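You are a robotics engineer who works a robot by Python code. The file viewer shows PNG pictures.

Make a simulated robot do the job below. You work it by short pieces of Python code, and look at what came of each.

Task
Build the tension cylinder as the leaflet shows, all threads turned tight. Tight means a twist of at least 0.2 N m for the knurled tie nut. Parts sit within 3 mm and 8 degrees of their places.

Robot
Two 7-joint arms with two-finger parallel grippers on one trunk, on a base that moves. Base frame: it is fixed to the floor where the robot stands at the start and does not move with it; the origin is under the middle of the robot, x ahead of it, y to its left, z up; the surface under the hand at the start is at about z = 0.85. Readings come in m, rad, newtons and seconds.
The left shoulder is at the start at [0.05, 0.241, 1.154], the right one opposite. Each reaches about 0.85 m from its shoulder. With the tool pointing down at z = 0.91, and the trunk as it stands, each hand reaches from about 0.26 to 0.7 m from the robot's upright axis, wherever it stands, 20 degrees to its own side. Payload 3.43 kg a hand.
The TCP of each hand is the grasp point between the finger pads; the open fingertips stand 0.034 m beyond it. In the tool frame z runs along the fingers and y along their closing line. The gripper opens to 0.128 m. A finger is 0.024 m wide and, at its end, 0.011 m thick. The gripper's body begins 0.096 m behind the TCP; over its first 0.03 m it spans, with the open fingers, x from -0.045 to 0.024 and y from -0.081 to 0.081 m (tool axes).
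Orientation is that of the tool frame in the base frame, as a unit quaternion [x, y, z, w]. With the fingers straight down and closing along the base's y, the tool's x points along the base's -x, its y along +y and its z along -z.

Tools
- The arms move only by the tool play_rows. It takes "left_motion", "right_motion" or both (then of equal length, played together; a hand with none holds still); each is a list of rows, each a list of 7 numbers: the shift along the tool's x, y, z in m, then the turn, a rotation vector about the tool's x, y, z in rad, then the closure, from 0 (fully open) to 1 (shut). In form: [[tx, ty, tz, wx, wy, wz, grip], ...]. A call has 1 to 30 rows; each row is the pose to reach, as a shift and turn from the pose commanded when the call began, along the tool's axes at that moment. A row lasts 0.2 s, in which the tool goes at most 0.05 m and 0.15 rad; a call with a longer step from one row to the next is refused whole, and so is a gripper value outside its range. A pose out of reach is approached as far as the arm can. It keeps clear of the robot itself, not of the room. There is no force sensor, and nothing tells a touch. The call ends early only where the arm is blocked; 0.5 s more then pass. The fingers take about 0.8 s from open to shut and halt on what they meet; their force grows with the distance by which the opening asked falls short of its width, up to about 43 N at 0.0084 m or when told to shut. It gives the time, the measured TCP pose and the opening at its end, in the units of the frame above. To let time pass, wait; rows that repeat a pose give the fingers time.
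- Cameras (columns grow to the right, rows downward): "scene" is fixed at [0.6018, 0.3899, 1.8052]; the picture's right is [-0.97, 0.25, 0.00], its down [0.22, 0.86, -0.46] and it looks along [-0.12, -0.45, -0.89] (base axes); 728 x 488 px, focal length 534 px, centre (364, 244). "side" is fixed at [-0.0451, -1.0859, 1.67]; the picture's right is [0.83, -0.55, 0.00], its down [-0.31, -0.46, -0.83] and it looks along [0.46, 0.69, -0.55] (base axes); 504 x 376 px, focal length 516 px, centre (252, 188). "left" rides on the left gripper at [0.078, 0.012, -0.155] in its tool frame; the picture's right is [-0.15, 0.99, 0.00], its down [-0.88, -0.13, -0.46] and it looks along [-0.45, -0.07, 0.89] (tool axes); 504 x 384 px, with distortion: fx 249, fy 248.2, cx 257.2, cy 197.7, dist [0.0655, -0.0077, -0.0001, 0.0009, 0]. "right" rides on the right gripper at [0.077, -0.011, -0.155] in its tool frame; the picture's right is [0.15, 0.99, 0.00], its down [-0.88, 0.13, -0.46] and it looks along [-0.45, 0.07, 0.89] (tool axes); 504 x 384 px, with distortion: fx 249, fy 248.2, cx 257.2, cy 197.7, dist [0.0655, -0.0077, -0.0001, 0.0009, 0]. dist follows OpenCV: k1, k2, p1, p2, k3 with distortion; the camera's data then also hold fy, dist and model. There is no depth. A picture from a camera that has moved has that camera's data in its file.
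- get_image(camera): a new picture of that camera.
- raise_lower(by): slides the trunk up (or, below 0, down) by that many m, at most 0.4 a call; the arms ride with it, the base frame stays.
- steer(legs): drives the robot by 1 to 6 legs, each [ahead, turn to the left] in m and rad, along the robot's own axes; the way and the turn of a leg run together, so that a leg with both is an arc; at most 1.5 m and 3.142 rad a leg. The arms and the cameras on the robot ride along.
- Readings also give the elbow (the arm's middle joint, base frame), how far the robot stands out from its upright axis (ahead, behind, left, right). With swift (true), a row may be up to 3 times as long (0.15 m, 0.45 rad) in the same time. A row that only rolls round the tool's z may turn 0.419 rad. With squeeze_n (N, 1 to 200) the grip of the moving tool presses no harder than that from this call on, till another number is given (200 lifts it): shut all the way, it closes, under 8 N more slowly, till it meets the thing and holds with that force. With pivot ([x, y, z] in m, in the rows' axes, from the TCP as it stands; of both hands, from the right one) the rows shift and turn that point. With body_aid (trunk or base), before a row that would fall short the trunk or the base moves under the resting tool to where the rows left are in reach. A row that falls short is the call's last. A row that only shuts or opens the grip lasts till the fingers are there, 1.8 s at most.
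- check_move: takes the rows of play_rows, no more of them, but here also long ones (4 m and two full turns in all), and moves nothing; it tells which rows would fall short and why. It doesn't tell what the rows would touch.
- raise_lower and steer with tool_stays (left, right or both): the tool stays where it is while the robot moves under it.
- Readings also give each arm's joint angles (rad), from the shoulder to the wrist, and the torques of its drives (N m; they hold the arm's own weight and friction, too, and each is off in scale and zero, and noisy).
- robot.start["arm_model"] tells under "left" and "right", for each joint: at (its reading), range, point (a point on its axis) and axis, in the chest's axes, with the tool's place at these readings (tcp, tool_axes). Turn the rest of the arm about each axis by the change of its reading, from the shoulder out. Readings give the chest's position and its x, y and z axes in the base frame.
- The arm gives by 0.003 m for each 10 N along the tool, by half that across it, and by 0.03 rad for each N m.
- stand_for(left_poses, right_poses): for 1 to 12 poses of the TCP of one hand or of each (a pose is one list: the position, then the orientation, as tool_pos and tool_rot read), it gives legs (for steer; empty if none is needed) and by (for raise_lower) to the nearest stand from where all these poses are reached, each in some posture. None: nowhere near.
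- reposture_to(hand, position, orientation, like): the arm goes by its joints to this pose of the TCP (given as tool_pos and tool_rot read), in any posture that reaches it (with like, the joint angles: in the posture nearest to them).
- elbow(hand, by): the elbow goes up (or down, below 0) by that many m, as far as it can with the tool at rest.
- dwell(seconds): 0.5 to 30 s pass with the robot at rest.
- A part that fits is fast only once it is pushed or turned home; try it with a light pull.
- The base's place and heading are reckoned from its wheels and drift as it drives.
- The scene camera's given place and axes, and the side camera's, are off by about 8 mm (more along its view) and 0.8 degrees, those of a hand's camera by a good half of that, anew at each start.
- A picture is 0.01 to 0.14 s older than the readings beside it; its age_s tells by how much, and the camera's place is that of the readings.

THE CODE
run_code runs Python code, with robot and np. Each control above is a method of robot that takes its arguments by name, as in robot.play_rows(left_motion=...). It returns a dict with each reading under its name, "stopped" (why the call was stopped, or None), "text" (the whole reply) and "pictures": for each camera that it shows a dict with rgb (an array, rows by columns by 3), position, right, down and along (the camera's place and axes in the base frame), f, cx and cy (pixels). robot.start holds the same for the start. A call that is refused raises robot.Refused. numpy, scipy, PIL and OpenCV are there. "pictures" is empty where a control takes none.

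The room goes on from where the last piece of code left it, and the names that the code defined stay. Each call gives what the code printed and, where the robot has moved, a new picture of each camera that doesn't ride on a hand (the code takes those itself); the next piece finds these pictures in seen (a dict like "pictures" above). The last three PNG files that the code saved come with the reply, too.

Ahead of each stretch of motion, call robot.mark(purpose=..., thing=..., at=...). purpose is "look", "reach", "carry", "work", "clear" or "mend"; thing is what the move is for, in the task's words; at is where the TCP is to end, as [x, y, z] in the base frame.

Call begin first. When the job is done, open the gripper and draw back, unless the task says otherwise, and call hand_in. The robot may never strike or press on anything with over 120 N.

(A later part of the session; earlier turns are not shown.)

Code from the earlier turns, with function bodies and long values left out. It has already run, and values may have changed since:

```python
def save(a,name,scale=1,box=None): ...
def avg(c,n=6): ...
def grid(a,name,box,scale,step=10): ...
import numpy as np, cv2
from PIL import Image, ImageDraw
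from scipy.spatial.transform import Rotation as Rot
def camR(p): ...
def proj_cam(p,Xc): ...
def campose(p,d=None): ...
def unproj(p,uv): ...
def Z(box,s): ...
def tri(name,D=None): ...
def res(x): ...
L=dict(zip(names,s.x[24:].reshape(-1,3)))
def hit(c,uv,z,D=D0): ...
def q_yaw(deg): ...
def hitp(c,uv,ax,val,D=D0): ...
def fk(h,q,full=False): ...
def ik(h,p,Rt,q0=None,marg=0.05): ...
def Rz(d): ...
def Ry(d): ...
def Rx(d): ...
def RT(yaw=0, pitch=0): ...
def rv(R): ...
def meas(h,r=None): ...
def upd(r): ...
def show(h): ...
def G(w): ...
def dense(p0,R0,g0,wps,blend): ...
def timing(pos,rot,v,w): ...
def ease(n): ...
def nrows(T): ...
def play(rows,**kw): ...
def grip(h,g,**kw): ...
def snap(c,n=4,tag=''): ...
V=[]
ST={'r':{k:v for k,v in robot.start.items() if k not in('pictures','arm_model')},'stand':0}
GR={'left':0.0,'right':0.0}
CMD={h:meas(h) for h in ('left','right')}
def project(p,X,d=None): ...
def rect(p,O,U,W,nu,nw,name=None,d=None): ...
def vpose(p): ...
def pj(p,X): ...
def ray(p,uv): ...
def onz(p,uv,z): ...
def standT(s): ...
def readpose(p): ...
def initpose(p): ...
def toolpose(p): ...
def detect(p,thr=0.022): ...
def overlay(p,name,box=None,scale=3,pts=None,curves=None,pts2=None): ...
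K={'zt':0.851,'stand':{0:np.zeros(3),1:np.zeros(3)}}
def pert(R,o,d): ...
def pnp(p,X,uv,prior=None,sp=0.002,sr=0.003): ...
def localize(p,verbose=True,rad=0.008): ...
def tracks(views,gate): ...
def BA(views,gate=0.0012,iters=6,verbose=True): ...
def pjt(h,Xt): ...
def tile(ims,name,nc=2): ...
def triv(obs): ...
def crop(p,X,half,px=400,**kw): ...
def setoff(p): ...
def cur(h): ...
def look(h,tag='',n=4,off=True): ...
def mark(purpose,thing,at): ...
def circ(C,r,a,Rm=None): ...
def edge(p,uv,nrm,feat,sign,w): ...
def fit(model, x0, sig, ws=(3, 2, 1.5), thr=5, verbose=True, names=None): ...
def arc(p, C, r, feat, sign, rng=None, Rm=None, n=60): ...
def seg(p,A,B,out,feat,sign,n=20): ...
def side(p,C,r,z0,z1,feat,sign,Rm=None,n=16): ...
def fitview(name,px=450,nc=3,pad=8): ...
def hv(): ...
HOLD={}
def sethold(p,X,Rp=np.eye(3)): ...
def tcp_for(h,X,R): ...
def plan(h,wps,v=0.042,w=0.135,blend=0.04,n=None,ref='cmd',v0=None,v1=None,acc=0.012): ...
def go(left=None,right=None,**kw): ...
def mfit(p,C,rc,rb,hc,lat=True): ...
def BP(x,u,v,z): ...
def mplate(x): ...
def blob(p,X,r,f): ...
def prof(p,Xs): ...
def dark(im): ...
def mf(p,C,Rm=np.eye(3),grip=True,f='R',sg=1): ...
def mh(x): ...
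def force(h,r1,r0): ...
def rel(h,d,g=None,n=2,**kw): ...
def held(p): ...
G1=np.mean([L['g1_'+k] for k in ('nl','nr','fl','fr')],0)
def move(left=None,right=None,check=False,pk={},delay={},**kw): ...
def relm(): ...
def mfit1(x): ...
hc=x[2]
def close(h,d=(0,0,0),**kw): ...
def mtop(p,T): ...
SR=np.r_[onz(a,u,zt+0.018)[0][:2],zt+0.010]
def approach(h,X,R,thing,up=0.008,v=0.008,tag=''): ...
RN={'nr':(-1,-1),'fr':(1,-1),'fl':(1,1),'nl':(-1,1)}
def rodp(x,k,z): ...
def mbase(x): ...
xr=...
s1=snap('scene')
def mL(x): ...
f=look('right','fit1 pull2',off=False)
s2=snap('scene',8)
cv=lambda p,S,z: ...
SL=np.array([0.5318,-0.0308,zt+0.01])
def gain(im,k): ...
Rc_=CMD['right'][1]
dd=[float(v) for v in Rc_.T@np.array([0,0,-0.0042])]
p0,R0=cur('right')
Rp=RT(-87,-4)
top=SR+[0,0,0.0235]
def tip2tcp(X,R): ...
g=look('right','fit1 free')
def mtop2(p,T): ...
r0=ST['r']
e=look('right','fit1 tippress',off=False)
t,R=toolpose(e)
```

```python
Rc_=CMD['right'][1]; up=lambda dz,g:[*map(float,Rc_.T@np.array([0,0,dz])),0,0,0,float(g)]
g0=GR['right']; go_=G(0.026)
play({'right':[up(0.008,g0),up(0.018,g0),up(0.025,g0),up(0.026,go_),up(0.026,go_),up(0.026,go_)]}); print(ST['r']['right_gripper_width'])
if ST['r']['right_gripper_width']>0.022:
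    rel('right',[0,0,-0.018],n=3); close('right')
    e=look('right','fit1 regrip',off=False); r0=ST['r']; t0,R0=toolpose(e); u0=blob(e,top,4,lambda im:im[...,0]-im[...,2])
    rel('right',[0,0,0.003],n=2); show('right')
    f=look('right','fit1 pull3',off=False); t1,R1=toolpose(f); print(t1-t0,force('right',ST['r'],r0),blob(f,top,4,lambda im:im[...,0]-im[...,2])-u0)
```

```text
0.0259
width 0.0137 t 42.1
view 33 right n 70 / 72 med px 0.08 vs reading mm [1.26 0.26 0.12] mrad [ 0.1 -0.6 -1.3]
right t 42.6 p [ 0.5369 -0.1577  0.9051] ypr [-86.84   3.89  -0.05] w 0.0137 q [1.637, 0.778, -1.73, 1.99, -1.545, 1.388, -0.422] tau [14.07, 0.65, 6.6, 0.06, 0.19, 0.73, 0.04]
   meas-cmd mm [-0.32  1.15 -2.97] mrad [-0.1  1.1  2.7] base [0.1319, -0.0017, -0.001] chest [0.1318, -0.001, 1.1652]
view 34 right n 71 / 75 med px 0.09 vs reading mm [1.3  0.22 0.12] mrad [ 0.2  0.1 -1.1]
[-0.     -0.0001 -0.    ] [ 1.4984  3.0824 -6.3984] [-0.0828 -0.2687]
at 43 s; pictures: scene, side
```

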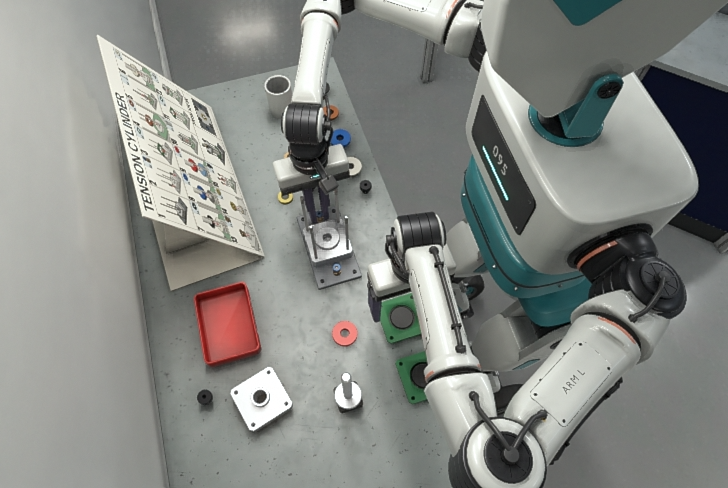

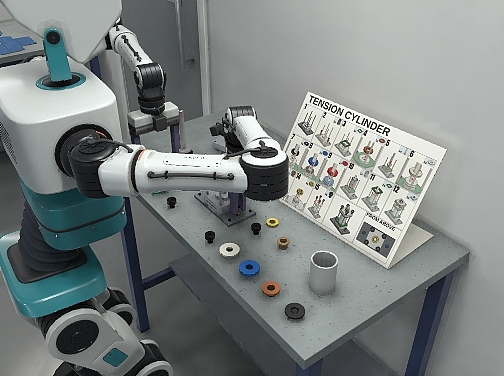

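```python
BA(hv()); zt=K['zt']; relm(); setoff(V[31]); setoff(V[19])
xr=fit(mbase,xr,[.002,.002,.01,.002,.003,.001,.001,.003,.003,.002],ws=(2,1.5))
def mgas(x,views,big=True):
    M=[]; ex=BP(x,1,0,0)-BP(x,0,0,0); ey=BP(x,0,1,0)-BP(x,0,0,0); pt,z,rh,hs,rc_,th=x[3:9]
    for p in views:
        for k in RN: M.append(arc(p,BP(x,RN[k][0]*pt,RN[k][1]*pt,z),rh,'green',1,n=24))
        M.append(arc(p,BP(x,0,0,z),rc_,'green',1,(-80,80)))
        for n_,t_ in ((ex,ey),(-ex,ey),(ey,ex),(-ey,ex)):
            C=BP(x,0,0,z)+n_*hs; zz=-th if (p['oc']-C)@n_>0 else 0
            M.append(seg(p,C-0.03*t_+[0,0,zz],C+0.03*t_+[0,0,zz],n_,'green',-1))
    return M
xg=fit(lambda x:mgas(x,[V[19],V[2],V[4]]),[*G1[:2],0.05,0.032,zt+0.012,0.0035,0.04,0.024,0.002],[.002,.002,.02,.001,.002,.001,.003,.003,.002],ws=(3,2,1.5))
ims=fitview(None,650)[:1]+[crop(V[14],BP(xg,0.03,-0.03,xg[4]),0.03,650),crop(V[15],BP(xg,0.0,-0.03,xg[4]),0.05,650),crop(V[1],G1,0.07,650)]
tile(ims,'a.png')
tile([crop(V[i],L[n],0.035,330) for n in ('orange','white','black','blue') for i in (0,1,3,5)],'b.png',4)
```

```text
pts 506 med err [0.1  0.08 0.07 0.08 0.06 0.07 0.05 0.07 0.06 0.05 0.08 0.06 0.06 0.06] zt 0.8512 +-0.47 {0: array([ 0.0012, -0.0005,  0.0017]), 1: array([0., 0., 0.])} fg [0.0115 0.0647 0.032 ]
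left [ 0.0744  0.0115 -0.1526] sd [0.22 0.16 0.45 0.43 0.53 0.51] rot [ 3.8 -1.8  1.9]
right [ 0.0779 -0.0077 -0.1582] sd [0.22 0.15 0.48 0.5  0.42 0.59] rot [3.5 2.8 2.6]
  tool [ 0.5375 -0.1586  0.9246] ypr [-86.94   3.62   0.04] off mm [ 0.32  0.29 -0.49] mrad [-4.7 -0.9  1. ]
  tool [0.4346 0.0912 0.9465] ypr [-86.98   0.18  -0.12] off mm [1.45 0.12 1.4 ] mrad [2.  4.3 3.4]
fit [ 534.86  -93.41   48.38   32.02 1010.36    2.81    2.04  896.07   23.22    9.11] sd [0.01 0.01 0.2  0.01 0.04 0.01 0.01 0.05 0.03 0.03] res [(9, 0.16), (16, 0.1), (60, 0.11), (16, 0.21), (16, 0.29), (60, 0.04), (7, 0.31), (7, 0.28), (6, 0.1), (10, 0.38), (20, 0.06), (26, 0.2)]
fit [435.85  91.93  48.69  31.89 863.13   3.26  40.8   24.84   1.72] sd [0.02 0.06 0.78 0.04 0.2  0.03 0.04 0.04 0.47] res [(24, 0.2), (24, 0.21), (24, 0.34), (24, 0.14), (26, 0.06), (20, 0.08), (20, 0.12), (20, 0.11), (20, 0.13), (24, 0.2), (24, 0.2), (24, 0.1)]
at 43 s; pictures: a.png, b.png
```

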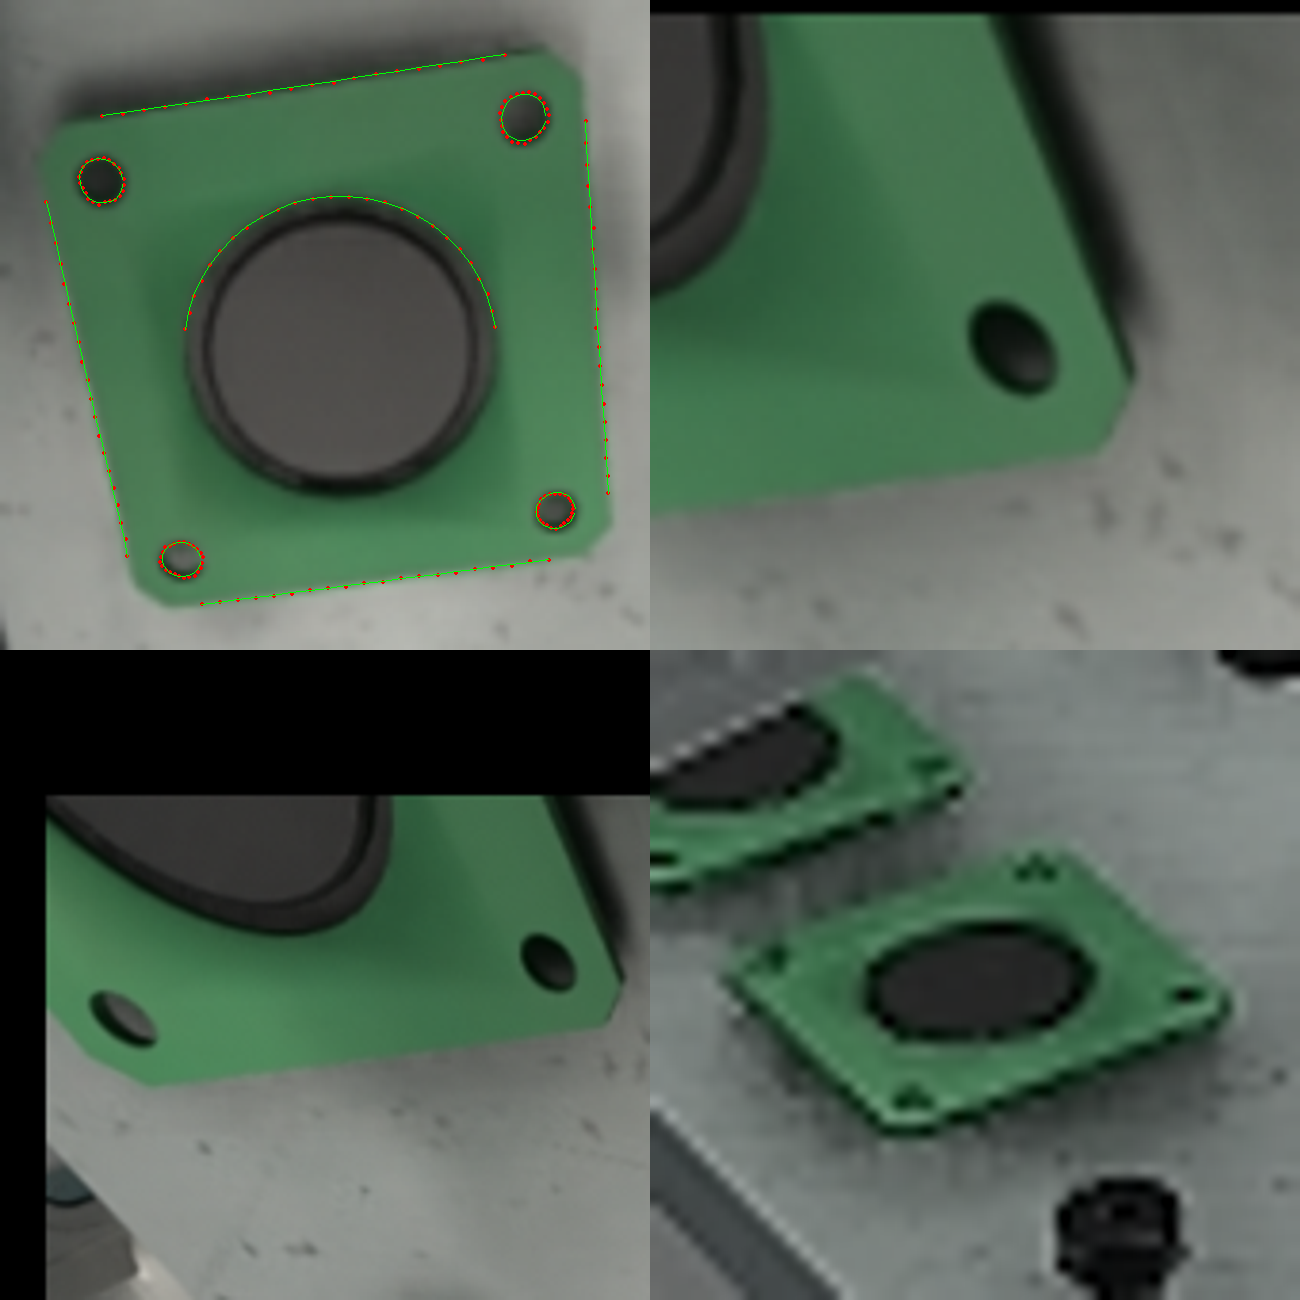

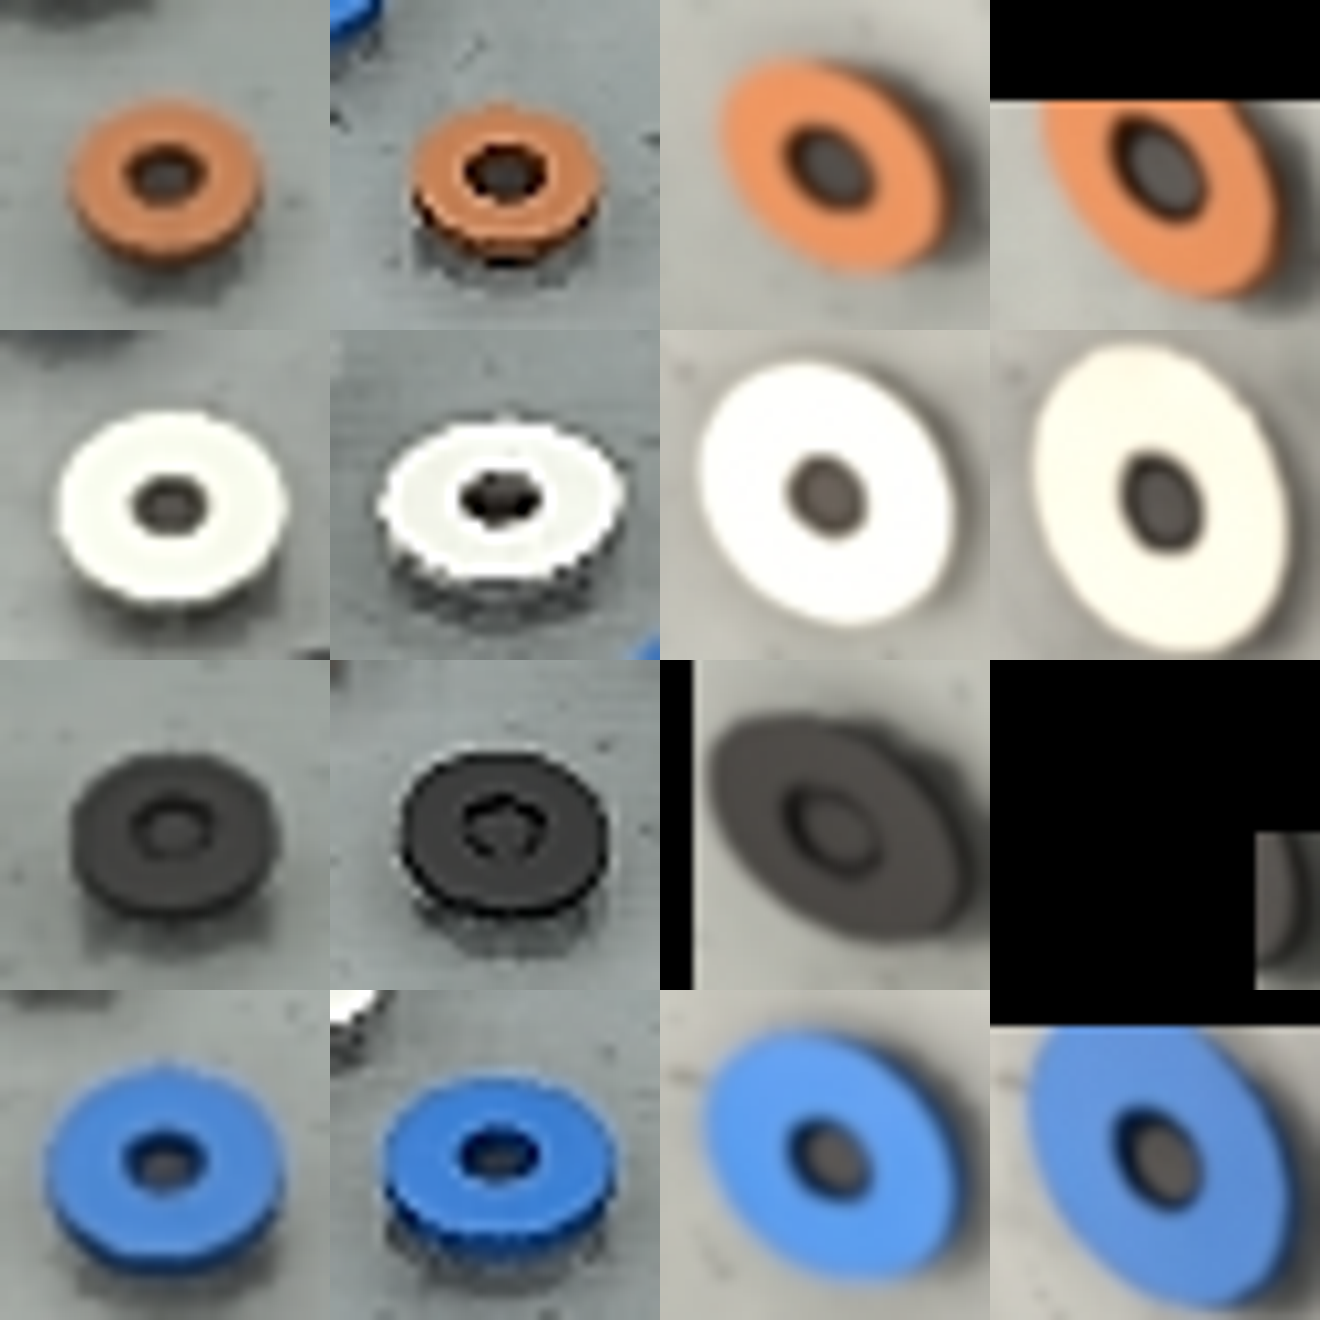

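```python
p0,R0=cur('right'); mark('clear','fitting',p0+[0,-0.02,0.05])
Rc_=CMD['right'][1]
play({'right':[up(-0.003,1.0),up(-0.003,G(0.03)),up(-0.003,G(0.03))]}); print(ST['r']['right_gripper_width'])
assert ST['r']['right_gripper_width']>0.025
p0,R0=cur('right'); O=L['orange']
WR=[(p0+[0,-0.003,0.03],R0,G(0.03)),([0.525,-0.22,0.975],RT(-80,0),G(0.06)),([O[0]+0.01,O[1]+0.03,0.97],RT(-28,0)),([O[0],O[1],0.935],RT(-25,0))]
yg=np.degrees(xg[2])-90; pg=np.array([xg[0],xg[1],xg[4]-0.0045+0.033])
WL=[(pg+[0,0,0.0015],RT(yg,0),None,0.015)]
mark('reach','gasket',pg)
go(left=WL,right=WR); show('left'); show('right')
a=look('left','g1 pre'); b=look('right','orange hover'); vo=b
x=fit(lambda x:mgas([*x,*xg[3:]],[a]),xg[:3],[.002,.002,.02]); t,R=toolpose(a); print('in tool',R.T@(np.array([x[0],x[1],xg[4]])-t))
save(a['rgb'],'l.png',2); save(b['rgb'],'r.png',2)
```

```text
0.0298
left t 46.7 p [0.4361 0.0912 0.8923] ypr [-87.57   0.07   0.41] w 0.0997 q [1.655, 0.548, -1.796, 2.257, 1.504, -1.386, 0.18] tau [11.43, 0.14, 5.22, 1.91, -0.19, -0.09, 0.21]
   meas-cmd mm [ 1.7  -0.62  0.57] mrad [ 3.6 -2.7 -2.9] base [0.1319, -0.0017, -0.001] chest [0.1305, -0.0006, 1.1657]
right t 46.7 p [ 0.4505 -0.4292  0.9346] ypr [-24.82   0.3    0.29] w 0.0606 q [1.66, 1.651, -1.639, 2.131, -1.559, 1.59, -2.225] tau [5.15, -0.79, 5.26, -0.2, 0.03, 0.0, 0.06]
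   meas-cmd mm [ 0.38 -1.64 -0.89] mrad [2.1 1.7 4.1] base [0.1319, -0.0017, -0.001] chest [0.1305, -0.0006, 1.1657]
view 35 left n 21 / 26 med px 0.10 vs reading mm [-0.25  0.34 -0.34] mrad [-0.6  2.1  1. ]
  tool [0.4357 0.0911 0.8918] ypr [-87.52   0.05   0.2 ] off mm [ 1.28 -0.68  0.06] mrad [ 3.   0.8 -2. ]
view 36 right n 45 / 67 med px 0.23 vs reading mm [-0.21  0.43 -0.3 ] mrad [-0.6  0.1 -0.7]
  tool [ 0.45   -0.4288  0.9345] ypr [-24.89   0.28   0.28] off mm [-0.16 -1.22 -1.02] mrad [1.8 1.4 2.8]
fit [435.91  91.92  48.22] sd [0.03 0.02 0.75] res [(24, 0.09), (24, 0.17), (24, 0.16), (24, 0.22), (26, 0.15), (20, 0.13), (20, 0.17), (20, 0.09), (20, 0.13)]
in tool [0.0007 0.0002 0.0287]
at 47 s; pictures: scene, side, l.png, r.png
```

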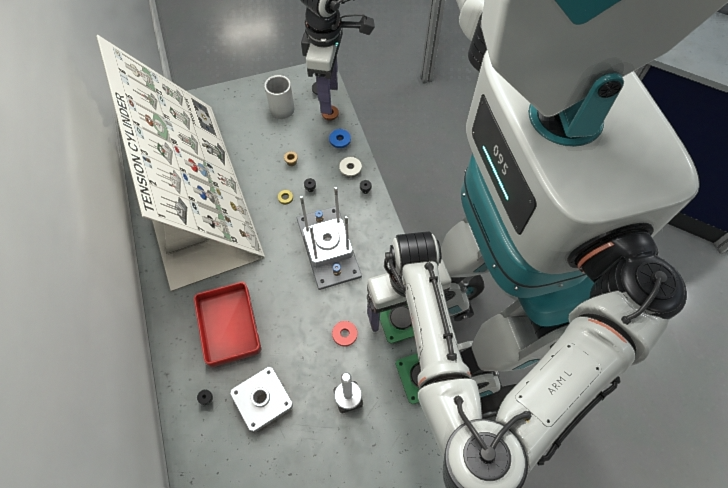

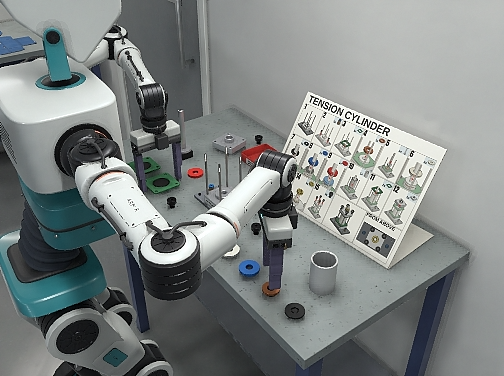

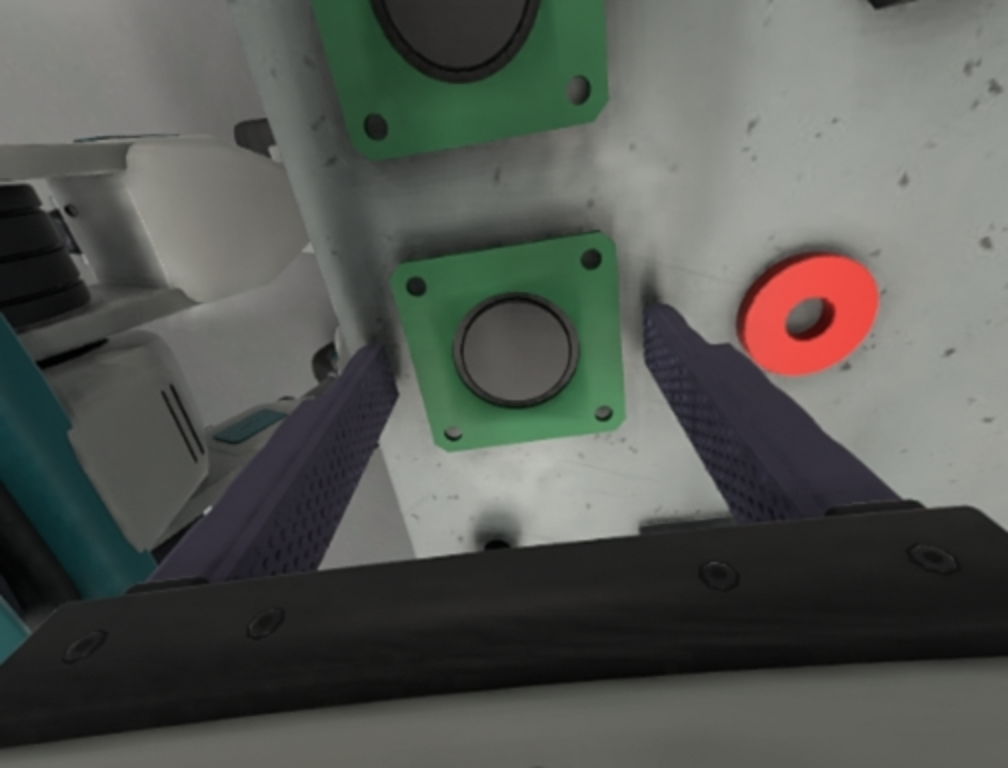

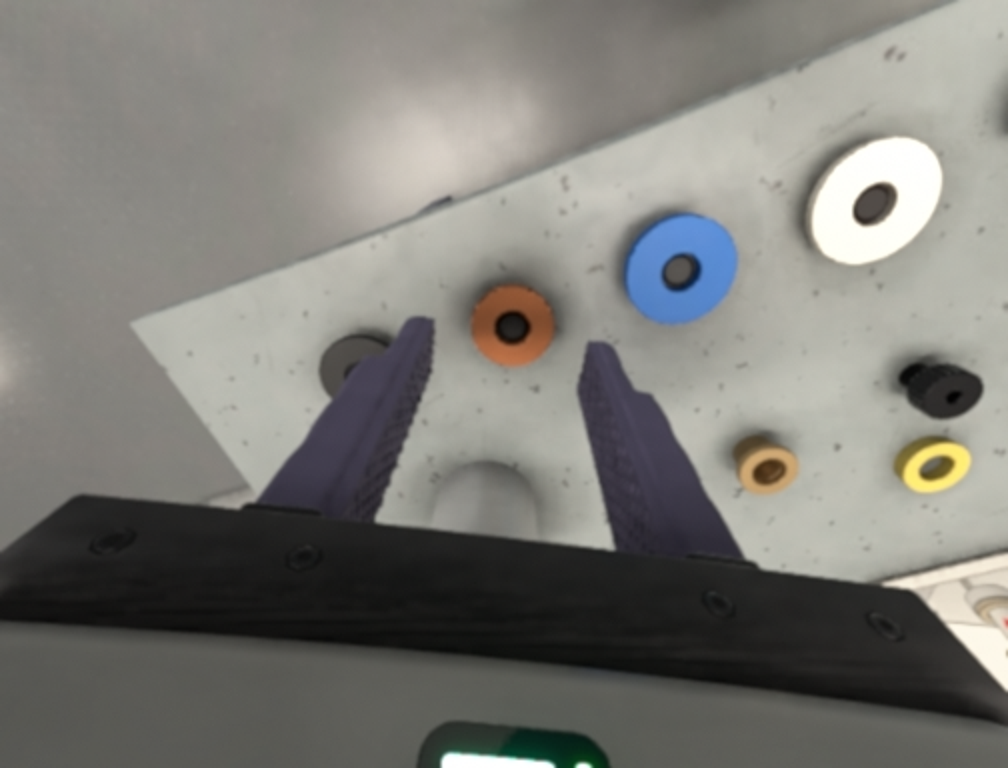

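```python
close('left',[0.0005,0.0002,0.0])
g=look('left','g1 grip'); vg=g
x=fit(lambda x:mgas([*x,*xg[3:]],[g]),xg[:3],[.002,.002,.02]); TG=0.0028
sethold(g,[x[0],x[1],xg[4]-TG],Rz(np.degrees(x[2]))); t,R=toolpose(g)
CC=np.array([xr[0],xr[1],0]); YB=np.degrees(xr[2]); ZR=xr[4]
def R_for(h,Rp): return Rp@HOLD[h][1].T
Rs=R_for('left',Rz(YB)); hov=tcp_for('left',CC+[0,0,ZR+0.015],Rs)
W=[(t+[0,0,0.04],R,None,0.02),([0.47,0.05,1.075],Rs),(hov+[-0.005,0.012,0.018],Rs),(hov,Rs,None,0.012)]
if 0.076<ST['r']['left_gripper_width']<0.084:
    mark('carry','gasket',hov); go(left=W,blend=0.05); show('left')
    a=look('left','g1 hover'); save(a['rgb'],'l.png',2); crop(a,CC+[0,0,ZR+0.005],0.065,1100).save('a.png')
```

```text
width 0.0807 t 48.0
view 37 left n 22 / 28 med px 0.10 vs reading mm [-0.5   0.39  0.41] mrad [0.6 2.3 1.1]
  tool [0.4358 0.0918 0.8917] ypr [-87.53   0.1    0.2 ] off mm [ 1.25 -0.48 -0.08] mrad [ 3.9  1.  -2.2]
fit [435.62  91.89  46.87] sd [0.03 0.03 0.82] res [(24, 0.16), (24, 0.19), (24, 0.26), (24, 0.23), (26, 0.23), (20, 0.24), (20, 0.22), (20, 0.13), (20, 0.14)]
hold [-0.     -0.0003  0.0313]
left t 51.1 p [ 0.5349 -0.0945  1.0581] ypr [-87.25  -0.08   0.08] w 0.0807 q [1.899, -0.072, -1.55, 1.335, 1.888, -1.642, -0.099] tau [13.91, 2.94, 5.84, 0.17, -0.3, 0.0, 0.22]
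   meas-cmd mm [ 1.08 -1.52  1.34] mrad [0.6 2.9 1.3] base [0.1319, -0.0018, -0.001] chest [0.1306, -0.0006, 1.1652]
view 38 left n 77 / 112 med px 0.10 vs reading mm [-0.11  0.87 -0.62] mrad [-0.9 -0.5  0.6]
  tool [ 0.5351 -0.094   1.0572] ypr [-87.14  -0.12   0.12] off mm [ 1.31 -1.05  0.42] mrad [0. 2. 3.]
at 51 s; pictures: scene, side, l.png, a.png
```

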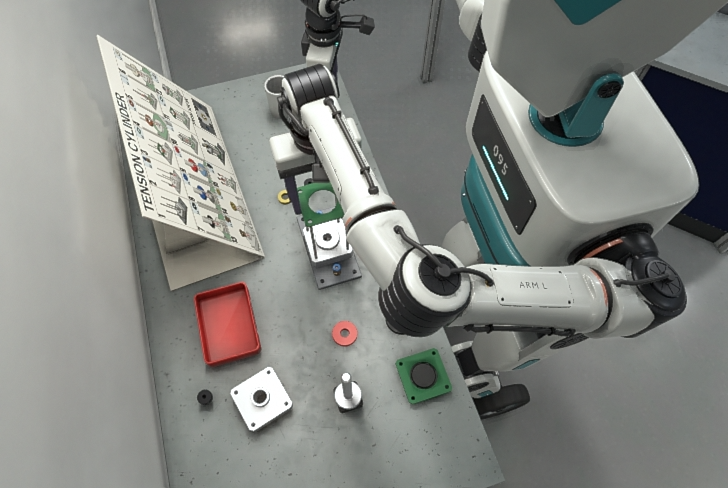

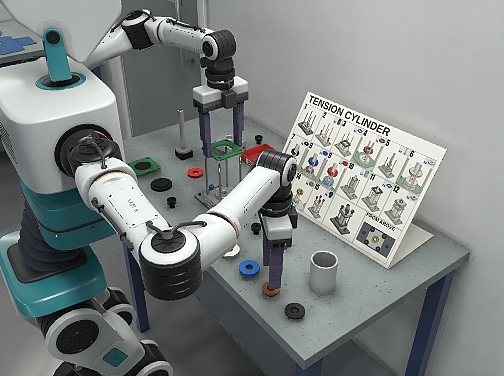

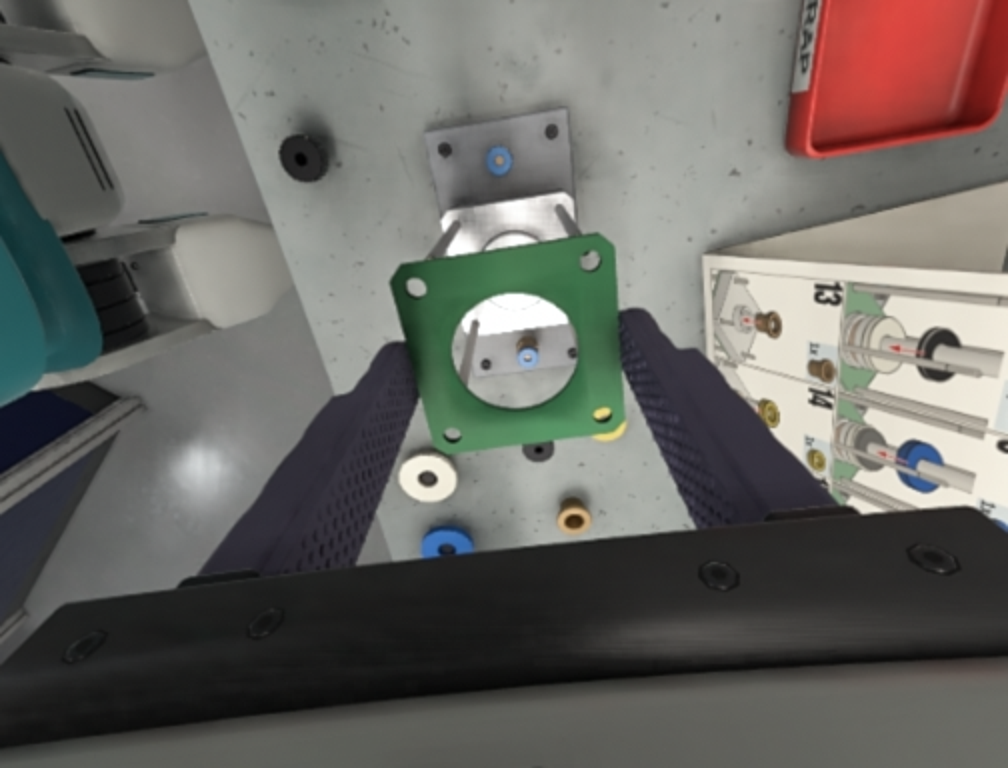

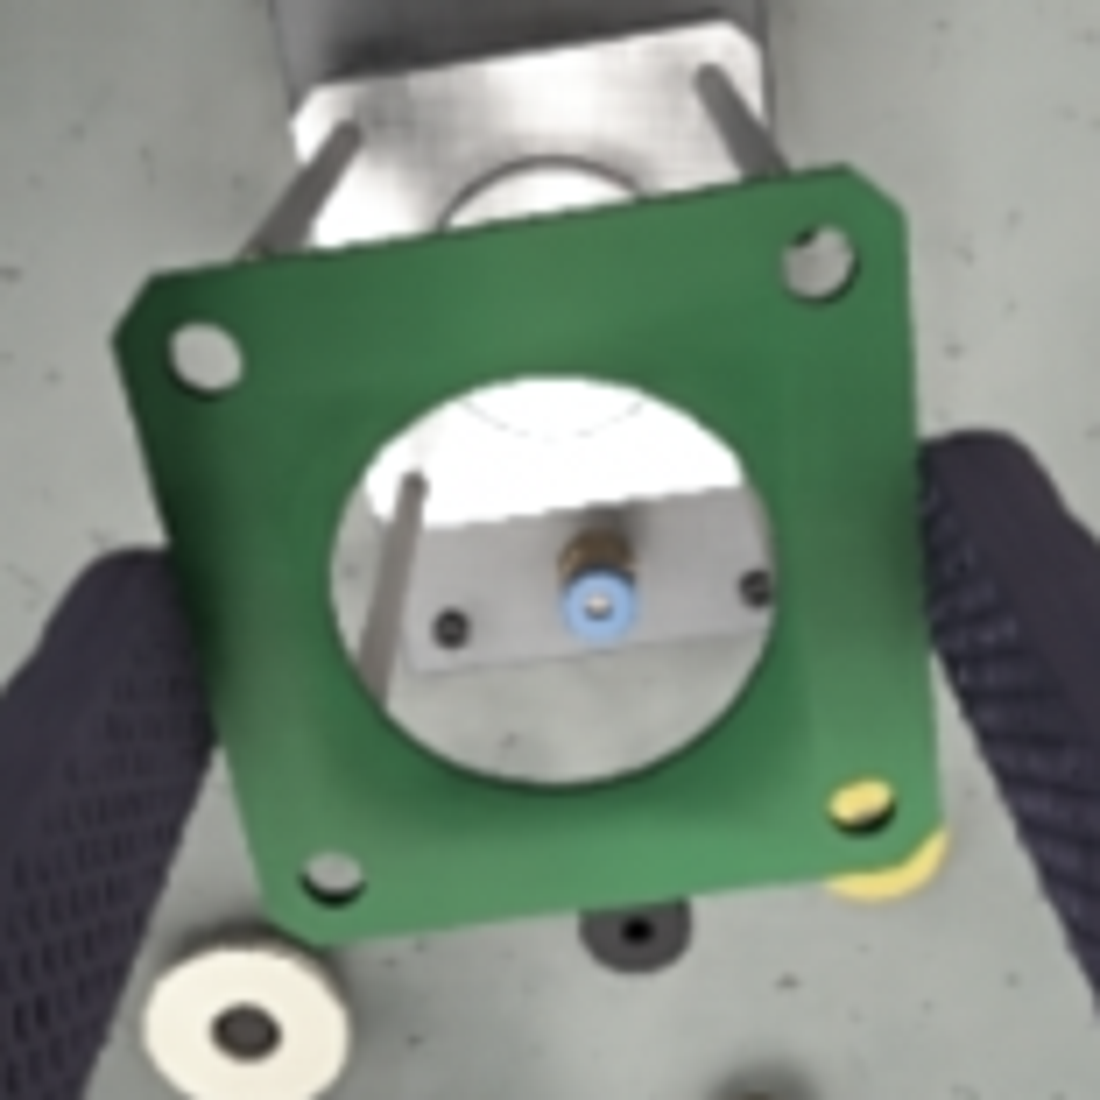

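```python
def mgas3(p,C,Rm,holes=True,rh=0.0034):
    M=[]; T=C+Rm[:,2]*TG
    for k in RN:
        if holes: M.append(arc(p,T+Rm@np.array([RN[k][0],RN[k][1],0])*0.032,rh,'green',1,(-100,100),Rm,n=24))
    M.append(arc(p,T,0.02484,'green',1,(-85,85),Rm)); M.append(arc(p,T,0.02484,'G',1,(110,250),Rm))
    for n_,t_ in ((Rm[:,0],Rm[:,1]),(-Rm[:,0],Rm[:,1]),(Rm[:,1],Rm[:,0]),(-Rm[:,1],Rm[:,0])):
        Cc=T+n_*0.0408; Cc=Cc-Rm[:,2]*(TG if (p['oc']-Cc)@n_>0 else 0)
        M.append(seg(p,Cc-0.033*t_,Cc+0.033*t_,n_,'green',-1))
    return M
def heldpose(p):
    t,R=toolpose(p); return t+R@HOLD[p['cam']][0],R@HOLD[p['cam']][1]
for p in (vg,a):
    C0,Rm0=heldpose(p); x=fit(lambda x:mgas3(p,C0+x[:3],Rot.from_rotvec(x[3:]).as_matrix()@Rm0),np.zeros(6),[.001,.001,.001,.02,.02,.02],ws=(2,1.5))
print(C0,rv(Rm0),CC,xr[2])
def mrods(p,x,spans): 
    xx=[*x[:3],xr[3]]; return sum([side(p,rodp(xx,k,0),0.0028,z0,z1,'any',0) for k,z0,z1 in spans],[])
x=fit(lambda x:mrods(a,x,[('nl',0.89,0.965),('fl',0.89,0.965),('nr',0.90,0.97)]),xr[:3],[.001,.001,.002],ws=(2,1.5)); fitview('a.png',700)
```

```text
fit [ 0.03 -0.03  0.15  4.8   7.66 -1.66] sd [0.03 0.05 0.12 2.47 3.29 1.01] res [(13, 0.04), (13, 0.18), (13, 0.2), (13, 0.28), (28, 0.16), (23, 0.18), (20, 0.14), (20, 0.09), (20, 0.16), (20, 0.08)]
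fit [  0.1   -0.29  -0.43 -13.49  11.99  -3.48] sd [0.03 0.06 0.14 2.88 4.22 1.19] res [(13, 0.33), (13, 0.55), (13, 0.51), (13, 0.47), (28, 0.43), (23, 0.3), (20, 0.1), (20, 0.25), (20, 0.28), (20, 0.14)]
[ 0.5349 -0.0941  1.0259] [-0.0038  0.0012  0.0536] [ 0.5349 -0.0934  0.    ] 0.04838227688210633
fit [534.69 -93.51  47.41] sd [0.05 0.08 1.3 ] res [(16, 0.05), (15, 0.06), (16, 0.08), (15, 0.11), (15, 0.12), (16, 0.08)]
at 51 s; pictures: a.png
```

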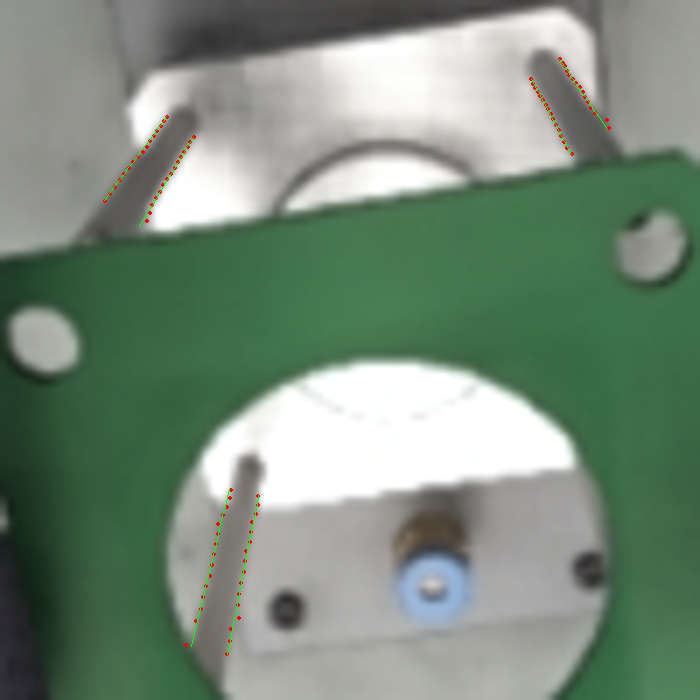

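```python
CC=np.array([0.5348,-0.09345,0]); Rs=R_for('left',Rz(YB+0.1))
b=approach('left',CC+[0,0,ZR+0.003],Rs,'gasket',up=0,v=0.006,tag='g1 near'); r0=ST['r']
go(left=[(tcp_for('left',CC+[0,0,ZR+0.0015],Rs),Rs),(tcp_for('left',CC+[0,0,ZR-0.008],Rs),Rs)],v=0.004,blend=0.001); show('left')
c=look('left','g1 on',off=False); print(held(c)-CC,ZR-0.008,force('left',ST['r'],r0))
tile([crop(p,held(p),0.06,700) for p in (b,c)],'a.png')
```

```text
view 39 left n 75 / 103 med px 0.08 vs reading mm [-0.38  0.88  0.09] mrad [-1.4  0.7 -0.1]
  tool [ 0.5359 -0.0921  1.0442] ypr [-87.61  -0.04   0.17] off mm [ 2.2   0.31 -0.02] mrad [-2.5  2.3 -1.6]
held [ 0.5357 -0.0922  1.0129] err mm [ 0.89  1.28 -0.44]
left t 53.3 p [ 0.5342 -0.0929  1.035 ] ypr [-87.24   0.24   0.09] w 0.0807 q [1.876, -0.066, -1.593, 1.368, 1.874, -1.595, -0.089] tau [14.23, 2.54, 5.82, 0.14, -0.26, -0.07, 0.21]
   meas-cmd mm [1.4  0.91 1.31] mrad [-0.1  4.3  0.1] base [0.1319, -0.0017, -0.001] chest [0.1306, -0.0006, 1.1654]
view 40 left n 72 / 100 med px 0.09 vs reading mm [-0.04 -0.21 -0.37] mrad [-0.1  0.  -1. ]
[-0.0006  0.0005  1.0022] 1.0023579626965056 [-0.2934 -0.3201 -0.2908]
at 53 s; pictures: scene, side, a.png
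```

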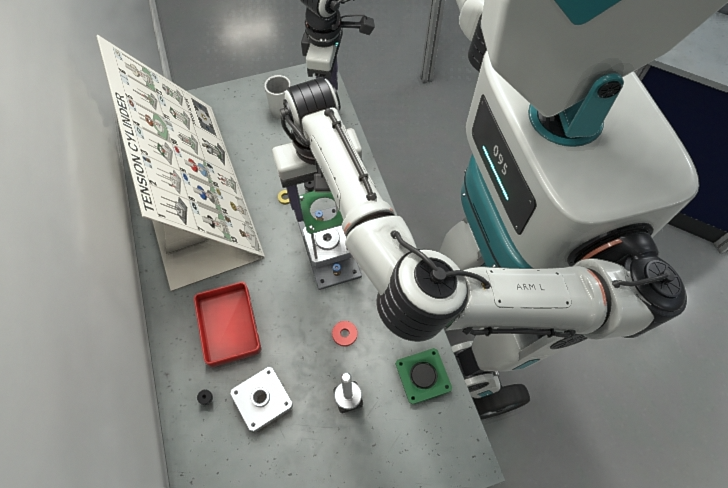

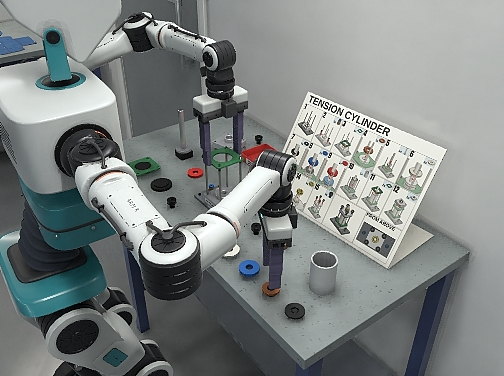

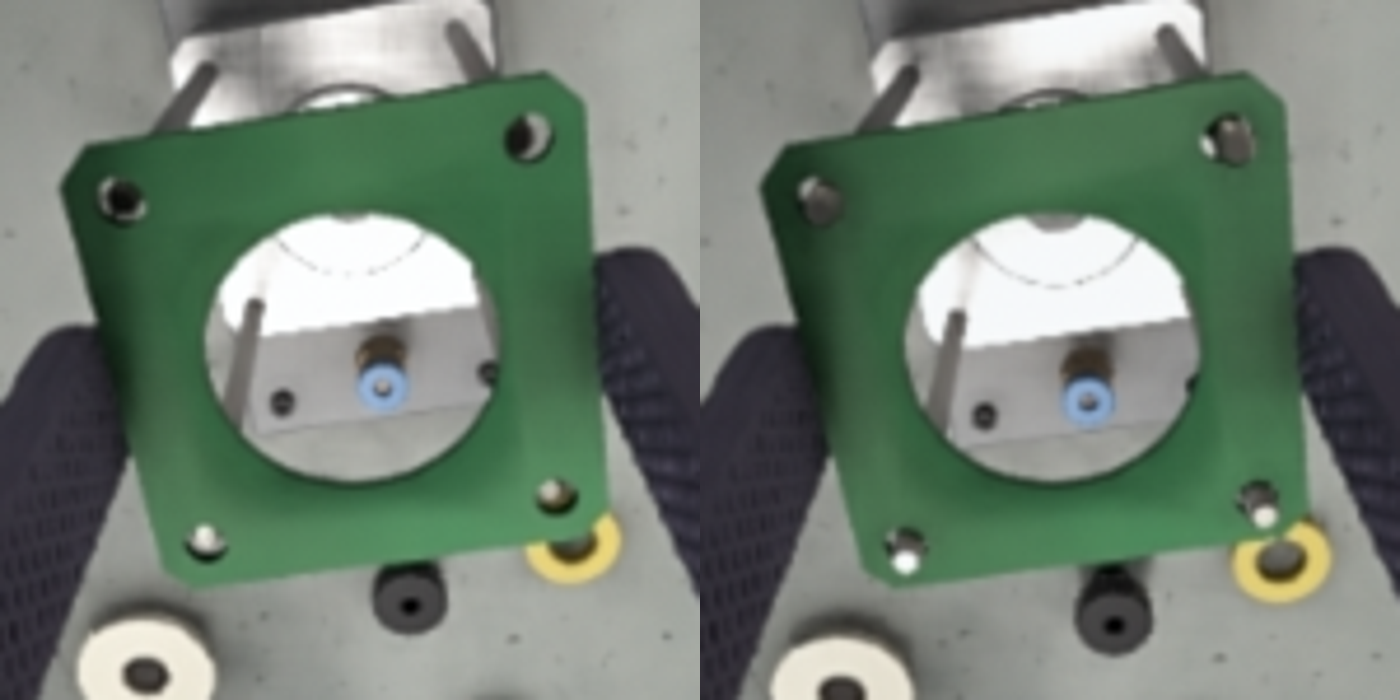

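```python
setoff(c)
def mblock(x):
    xx=[CC[0],CC[1],xr[2]]; hs,z=x; ex=BP(xx,1,0,0)-BP(xx,0,0,0); ey=BP(xx,0,1,0)-BP(xx,0,0,0); M=[]
    for i,ns in ((24,(ex,-ex,ey,-ey)),(31,(ex,-ex,ey,-ey)),(20,(ey,ex,-ex)),(21,(ey,)),(38,(ey,)),(0,(ex,-ex,ey,-ey))):
        for n_ in ns:
            t_=np.cross([0,0,1],n_); C=BP(xx,0,0,z)+n_*hs; M.append(seg(V[i],C-0.022*t_,C+0.022*t_,n_,'lum',-1))
    return M
hsB,ZB=fit(mblock,[0.041,0.886],[.002,.003],ws=(3,2,1.5)); print((ZB-zt)*1000)
tg=tcp_for('left',CC+[0,0,ZB+0.0035],Rs); print(tg,'body clearance',tg[2]+0.096-ZR)
mark('carry','gasket',tg)
go(left=[(tcp_for('left',CC+[0,0,ZR-0.015],Rs),Rs),(tg+[0,0,0.02],Rs,None,0.014),(tg,Rs,None,0.006)],v=0.014); show('left')
d=look('left','g1 down',off=False); print(held(d)-CC,ZB,force('left',ST['r'],r0))
C0,Rm0=heldpose(d); x=fit(lambda x:mgas3(d,C0+x[:3],Rot.from_rotvec(x[3:]).as_matrix()@Rm0,holes=False),np.zeros(6),[.001,.001,.001,.02,.02,.02],ws=(2,1.5))
save(d['rgb'],'l.png',2)
```

```text
tool [ 0.5345 -0.0931  1.0335] ypr [-87.29   0.22   0.11] off mm [ 1.65  0.7  -0.21] mrad [-0.5  3.9 -0.8]
fit [ 40.92 885.92] sd [0.01 0.04] res [(20, 0.08), (20, 0.21), (20, 0.06), (20, 0.08), (20, 0.08), (20, 0.17), (20, 0.24), (20, 0.08), (20, 0.11), (20, 0.24), (19, 0.09), (20, 0.08)]
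34.682312309348596
[ 0.535  -0.0935  0.9207] body clearance 0.006382357866894672
left t 55.8 p [ 0.5363 -0.0939  0.9207] ypr [-87.24   0.32   0.17] w 0.0807 q [1.707, -0.075, -1.749, 1.421, 1.73, -1.412, -0.052] tau [14.69, 1.74, 6.13, 1.09, -0.27, -0.03, 0.24]
   meas-cmd mm [ 2.95  0.3  -0.25] mrad [3.3 4.5 0.9] base [0.1319, -0.0018, -0.001] chest [0.131, 0.0002, 1.165]
view 41 left n 56 / 72 med px 0.09 vs reading mm [-0.9   0.37 -0.11] mrad [-0.5  0.3 -0.4]
[ 0.0004 -0.0004  0.8895] 0.8859205075019491 [ 0.6523  0.0762 -1.3721]
fit [ 0.17 -0.19 -0.05 -1.45 11.53 -6.47] sd [0.05 0.07 0.21 3.87 5.29 1.71] res [(22, 0.55), (3, 1.25), (14, 0.21), (14, 0.19), (20, 0.16), (19, 0.15)]
at 56 s; pictures: scene, side, l.png
```

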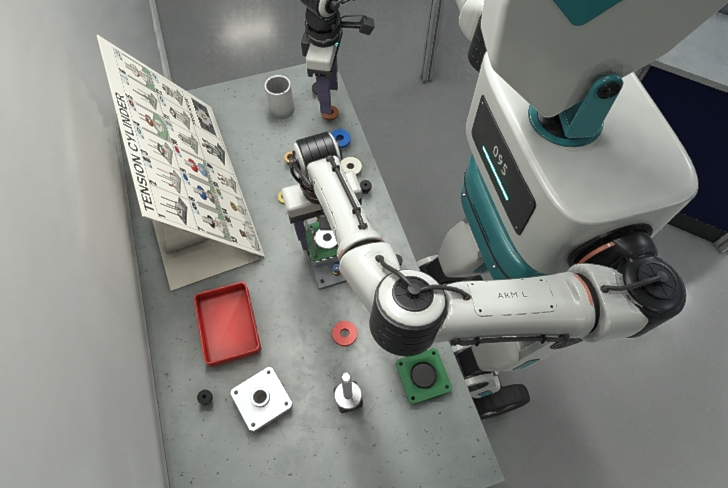

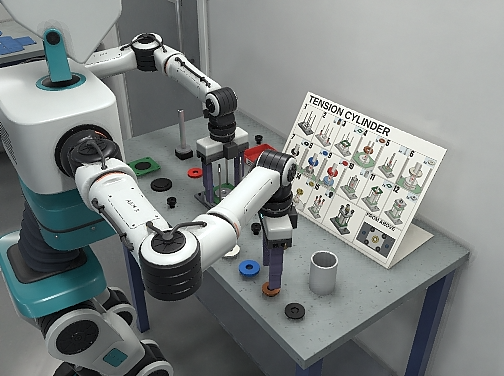

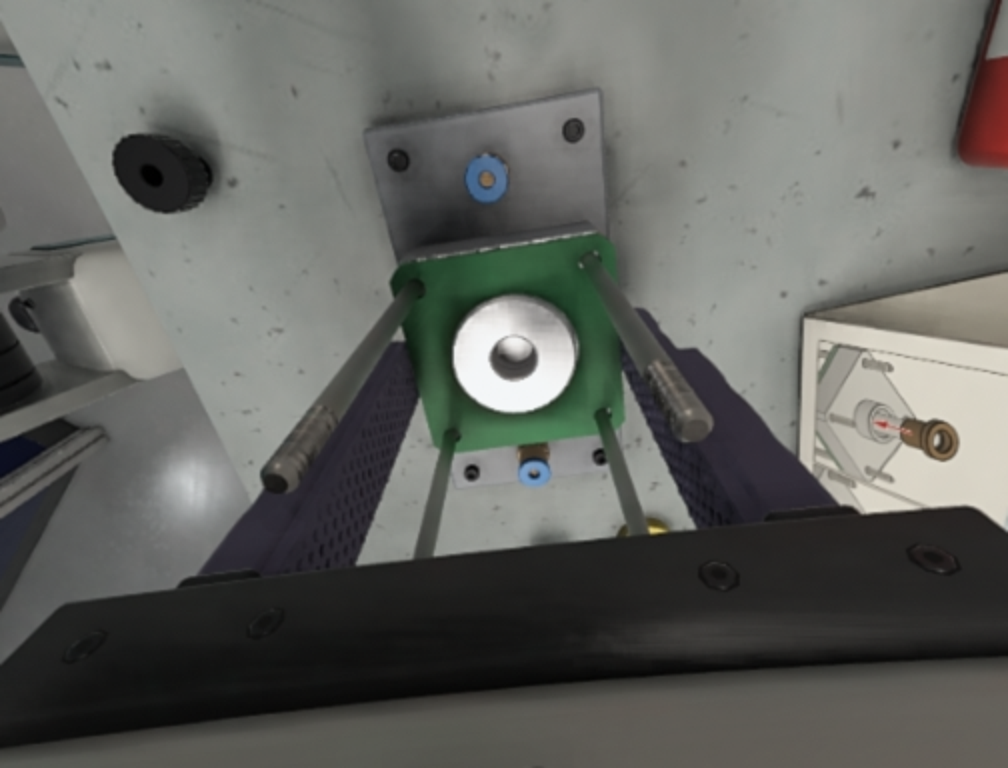

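```python
BA(hv()); zt=K['zt']; relm(); setoff(d); setoff(vo)
def mring(p,C,ro,ri,th,f,sg,Rm=None,bottom=True,rng=(85,275),hole=True,fb=None):
    up_=np.array([0,0,1.]) if Rm is None else Rm[:,2]
    M=[arc(p,C,ro,f,sg,rng,Rm)]
    if hole: M.append(arc(p,C,ri,f,-sg,None,Rm,n=40))
    if bottom: M.append(arc(p,C-up_*th,ro,*(fb or (f,sg)),(-70,70),Rm))
    return M
RI={}
for n,f,ro,th,ids in (('orange','red',0.019,0.004,(36,3,1,0)),('blue','blue',0.0235,0.006,(36,3,1,0,40)),('red','red',0.023,0.006,(19,35,20,21,4,1,0))):
    x=fit(lambda x:sum([mring(V[i],np.array(x[:3]),x[3],x[4],x[5],f,-1) for i in ids],[]),[*L[n],ro,0.0082,th],[.002,.002,.002,.002,.001,.002],ws=(3,2,1.5)); RI[n]=x; print(n,(x[2]-zt)*1000)
    if n=='orange': ims=fitview(None,350)
tile(ims+[crop(V[i],L['rod']-[0,0,0.075],0.1,350) for i in (2,4,3,5)],'a.png',4)
s3=snap('side',8); initpose(s3)
tile([crop(s3,L['rod']-[0,0,0.075],0.1,900),crop(V[4],L['rod']-[0,0,0.13],0.04,500)],'b.png')
```

```text
pts 548 med err [0.07 0.06 0.05 0.08 0.06 0.06 0.06 0.06 0.08 0.06 0.1  0.08 0.08 0.09] zt 0.8511 +-0.45 {0: array([ 0.0013, -0.0005,  0.0016]), 1: array([0., 0., 0.])} fg [0.0115 0.0646 0.0321]
left [ 0.0743  0.0115 -0.1522] sd [0.19 0.14 0.44 0.37 0.44 0.45] rot [ 4.2 -1.9  1.8]
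right [ 0.0778 -0.0076 -0.158 ] sd [0.2  0.14 0.46 0.45 0.38 0.52] rot [3.6 3.  2.6]
  tool [ 0.5355 -0.094   0.9209] ypr [-87.31   0.3    0.19] off mm [ 2.18  0.18 -0.02] mrad [ 2.9  4.1 -0.2]
  tool [ 0.45   -0.4289  0.9345] ypr [-24.87   0.28   0.3 ] off mm [-0.13 -1.37 -1.02] mrad [2.2 1.3 3.1]
fit [ 450.8  -427.39  864.34   19.88    7.91    2.21] sd [0.05 0.04 0.13 0.05 0.05 0.24] res [(31, 0.11), (40, 0.28), (23, 0.15), (31, 0.11), (40, 0.24), (23, 0.09), (31, 0.1), (40, 0.12), (23, 0.28), (31, 0.1), (40, 0.29), (23, 0.12)]
orange 13.275547634794549
fit [ 446.91 -347.62  866.37   24.06    7.68    3.29] sd [0.04 0.03 0.12 0.05 0.04 0.26] res [(31, 0.1), (38, 0.16), (23, 0.17), (31, 0.11), (40, 0.36), (23, 0.09), (31, 0.06), (40, 0.09), (23, 0.34), (31, 0.11), (40, 0.32), (23, 0.26)]
blue 15.310227373092067
fit [547.52  92.41 859.39  23.6    8.26   1.19] sd [0.02 0.02 0.04 0.02 0.02 0.16] res [(31, 0.08), (40, 0.08), (23, 0.18), (31, 0.08), (40, 0.18), (23, 0.83), (22, 0.07), (40, 0.1), (23, 0.12), (14, 0.14), (40, 0.13), (23, 0.1)]
red 8.325430858575178
at 56 s; pictures: a.png, b.png
```

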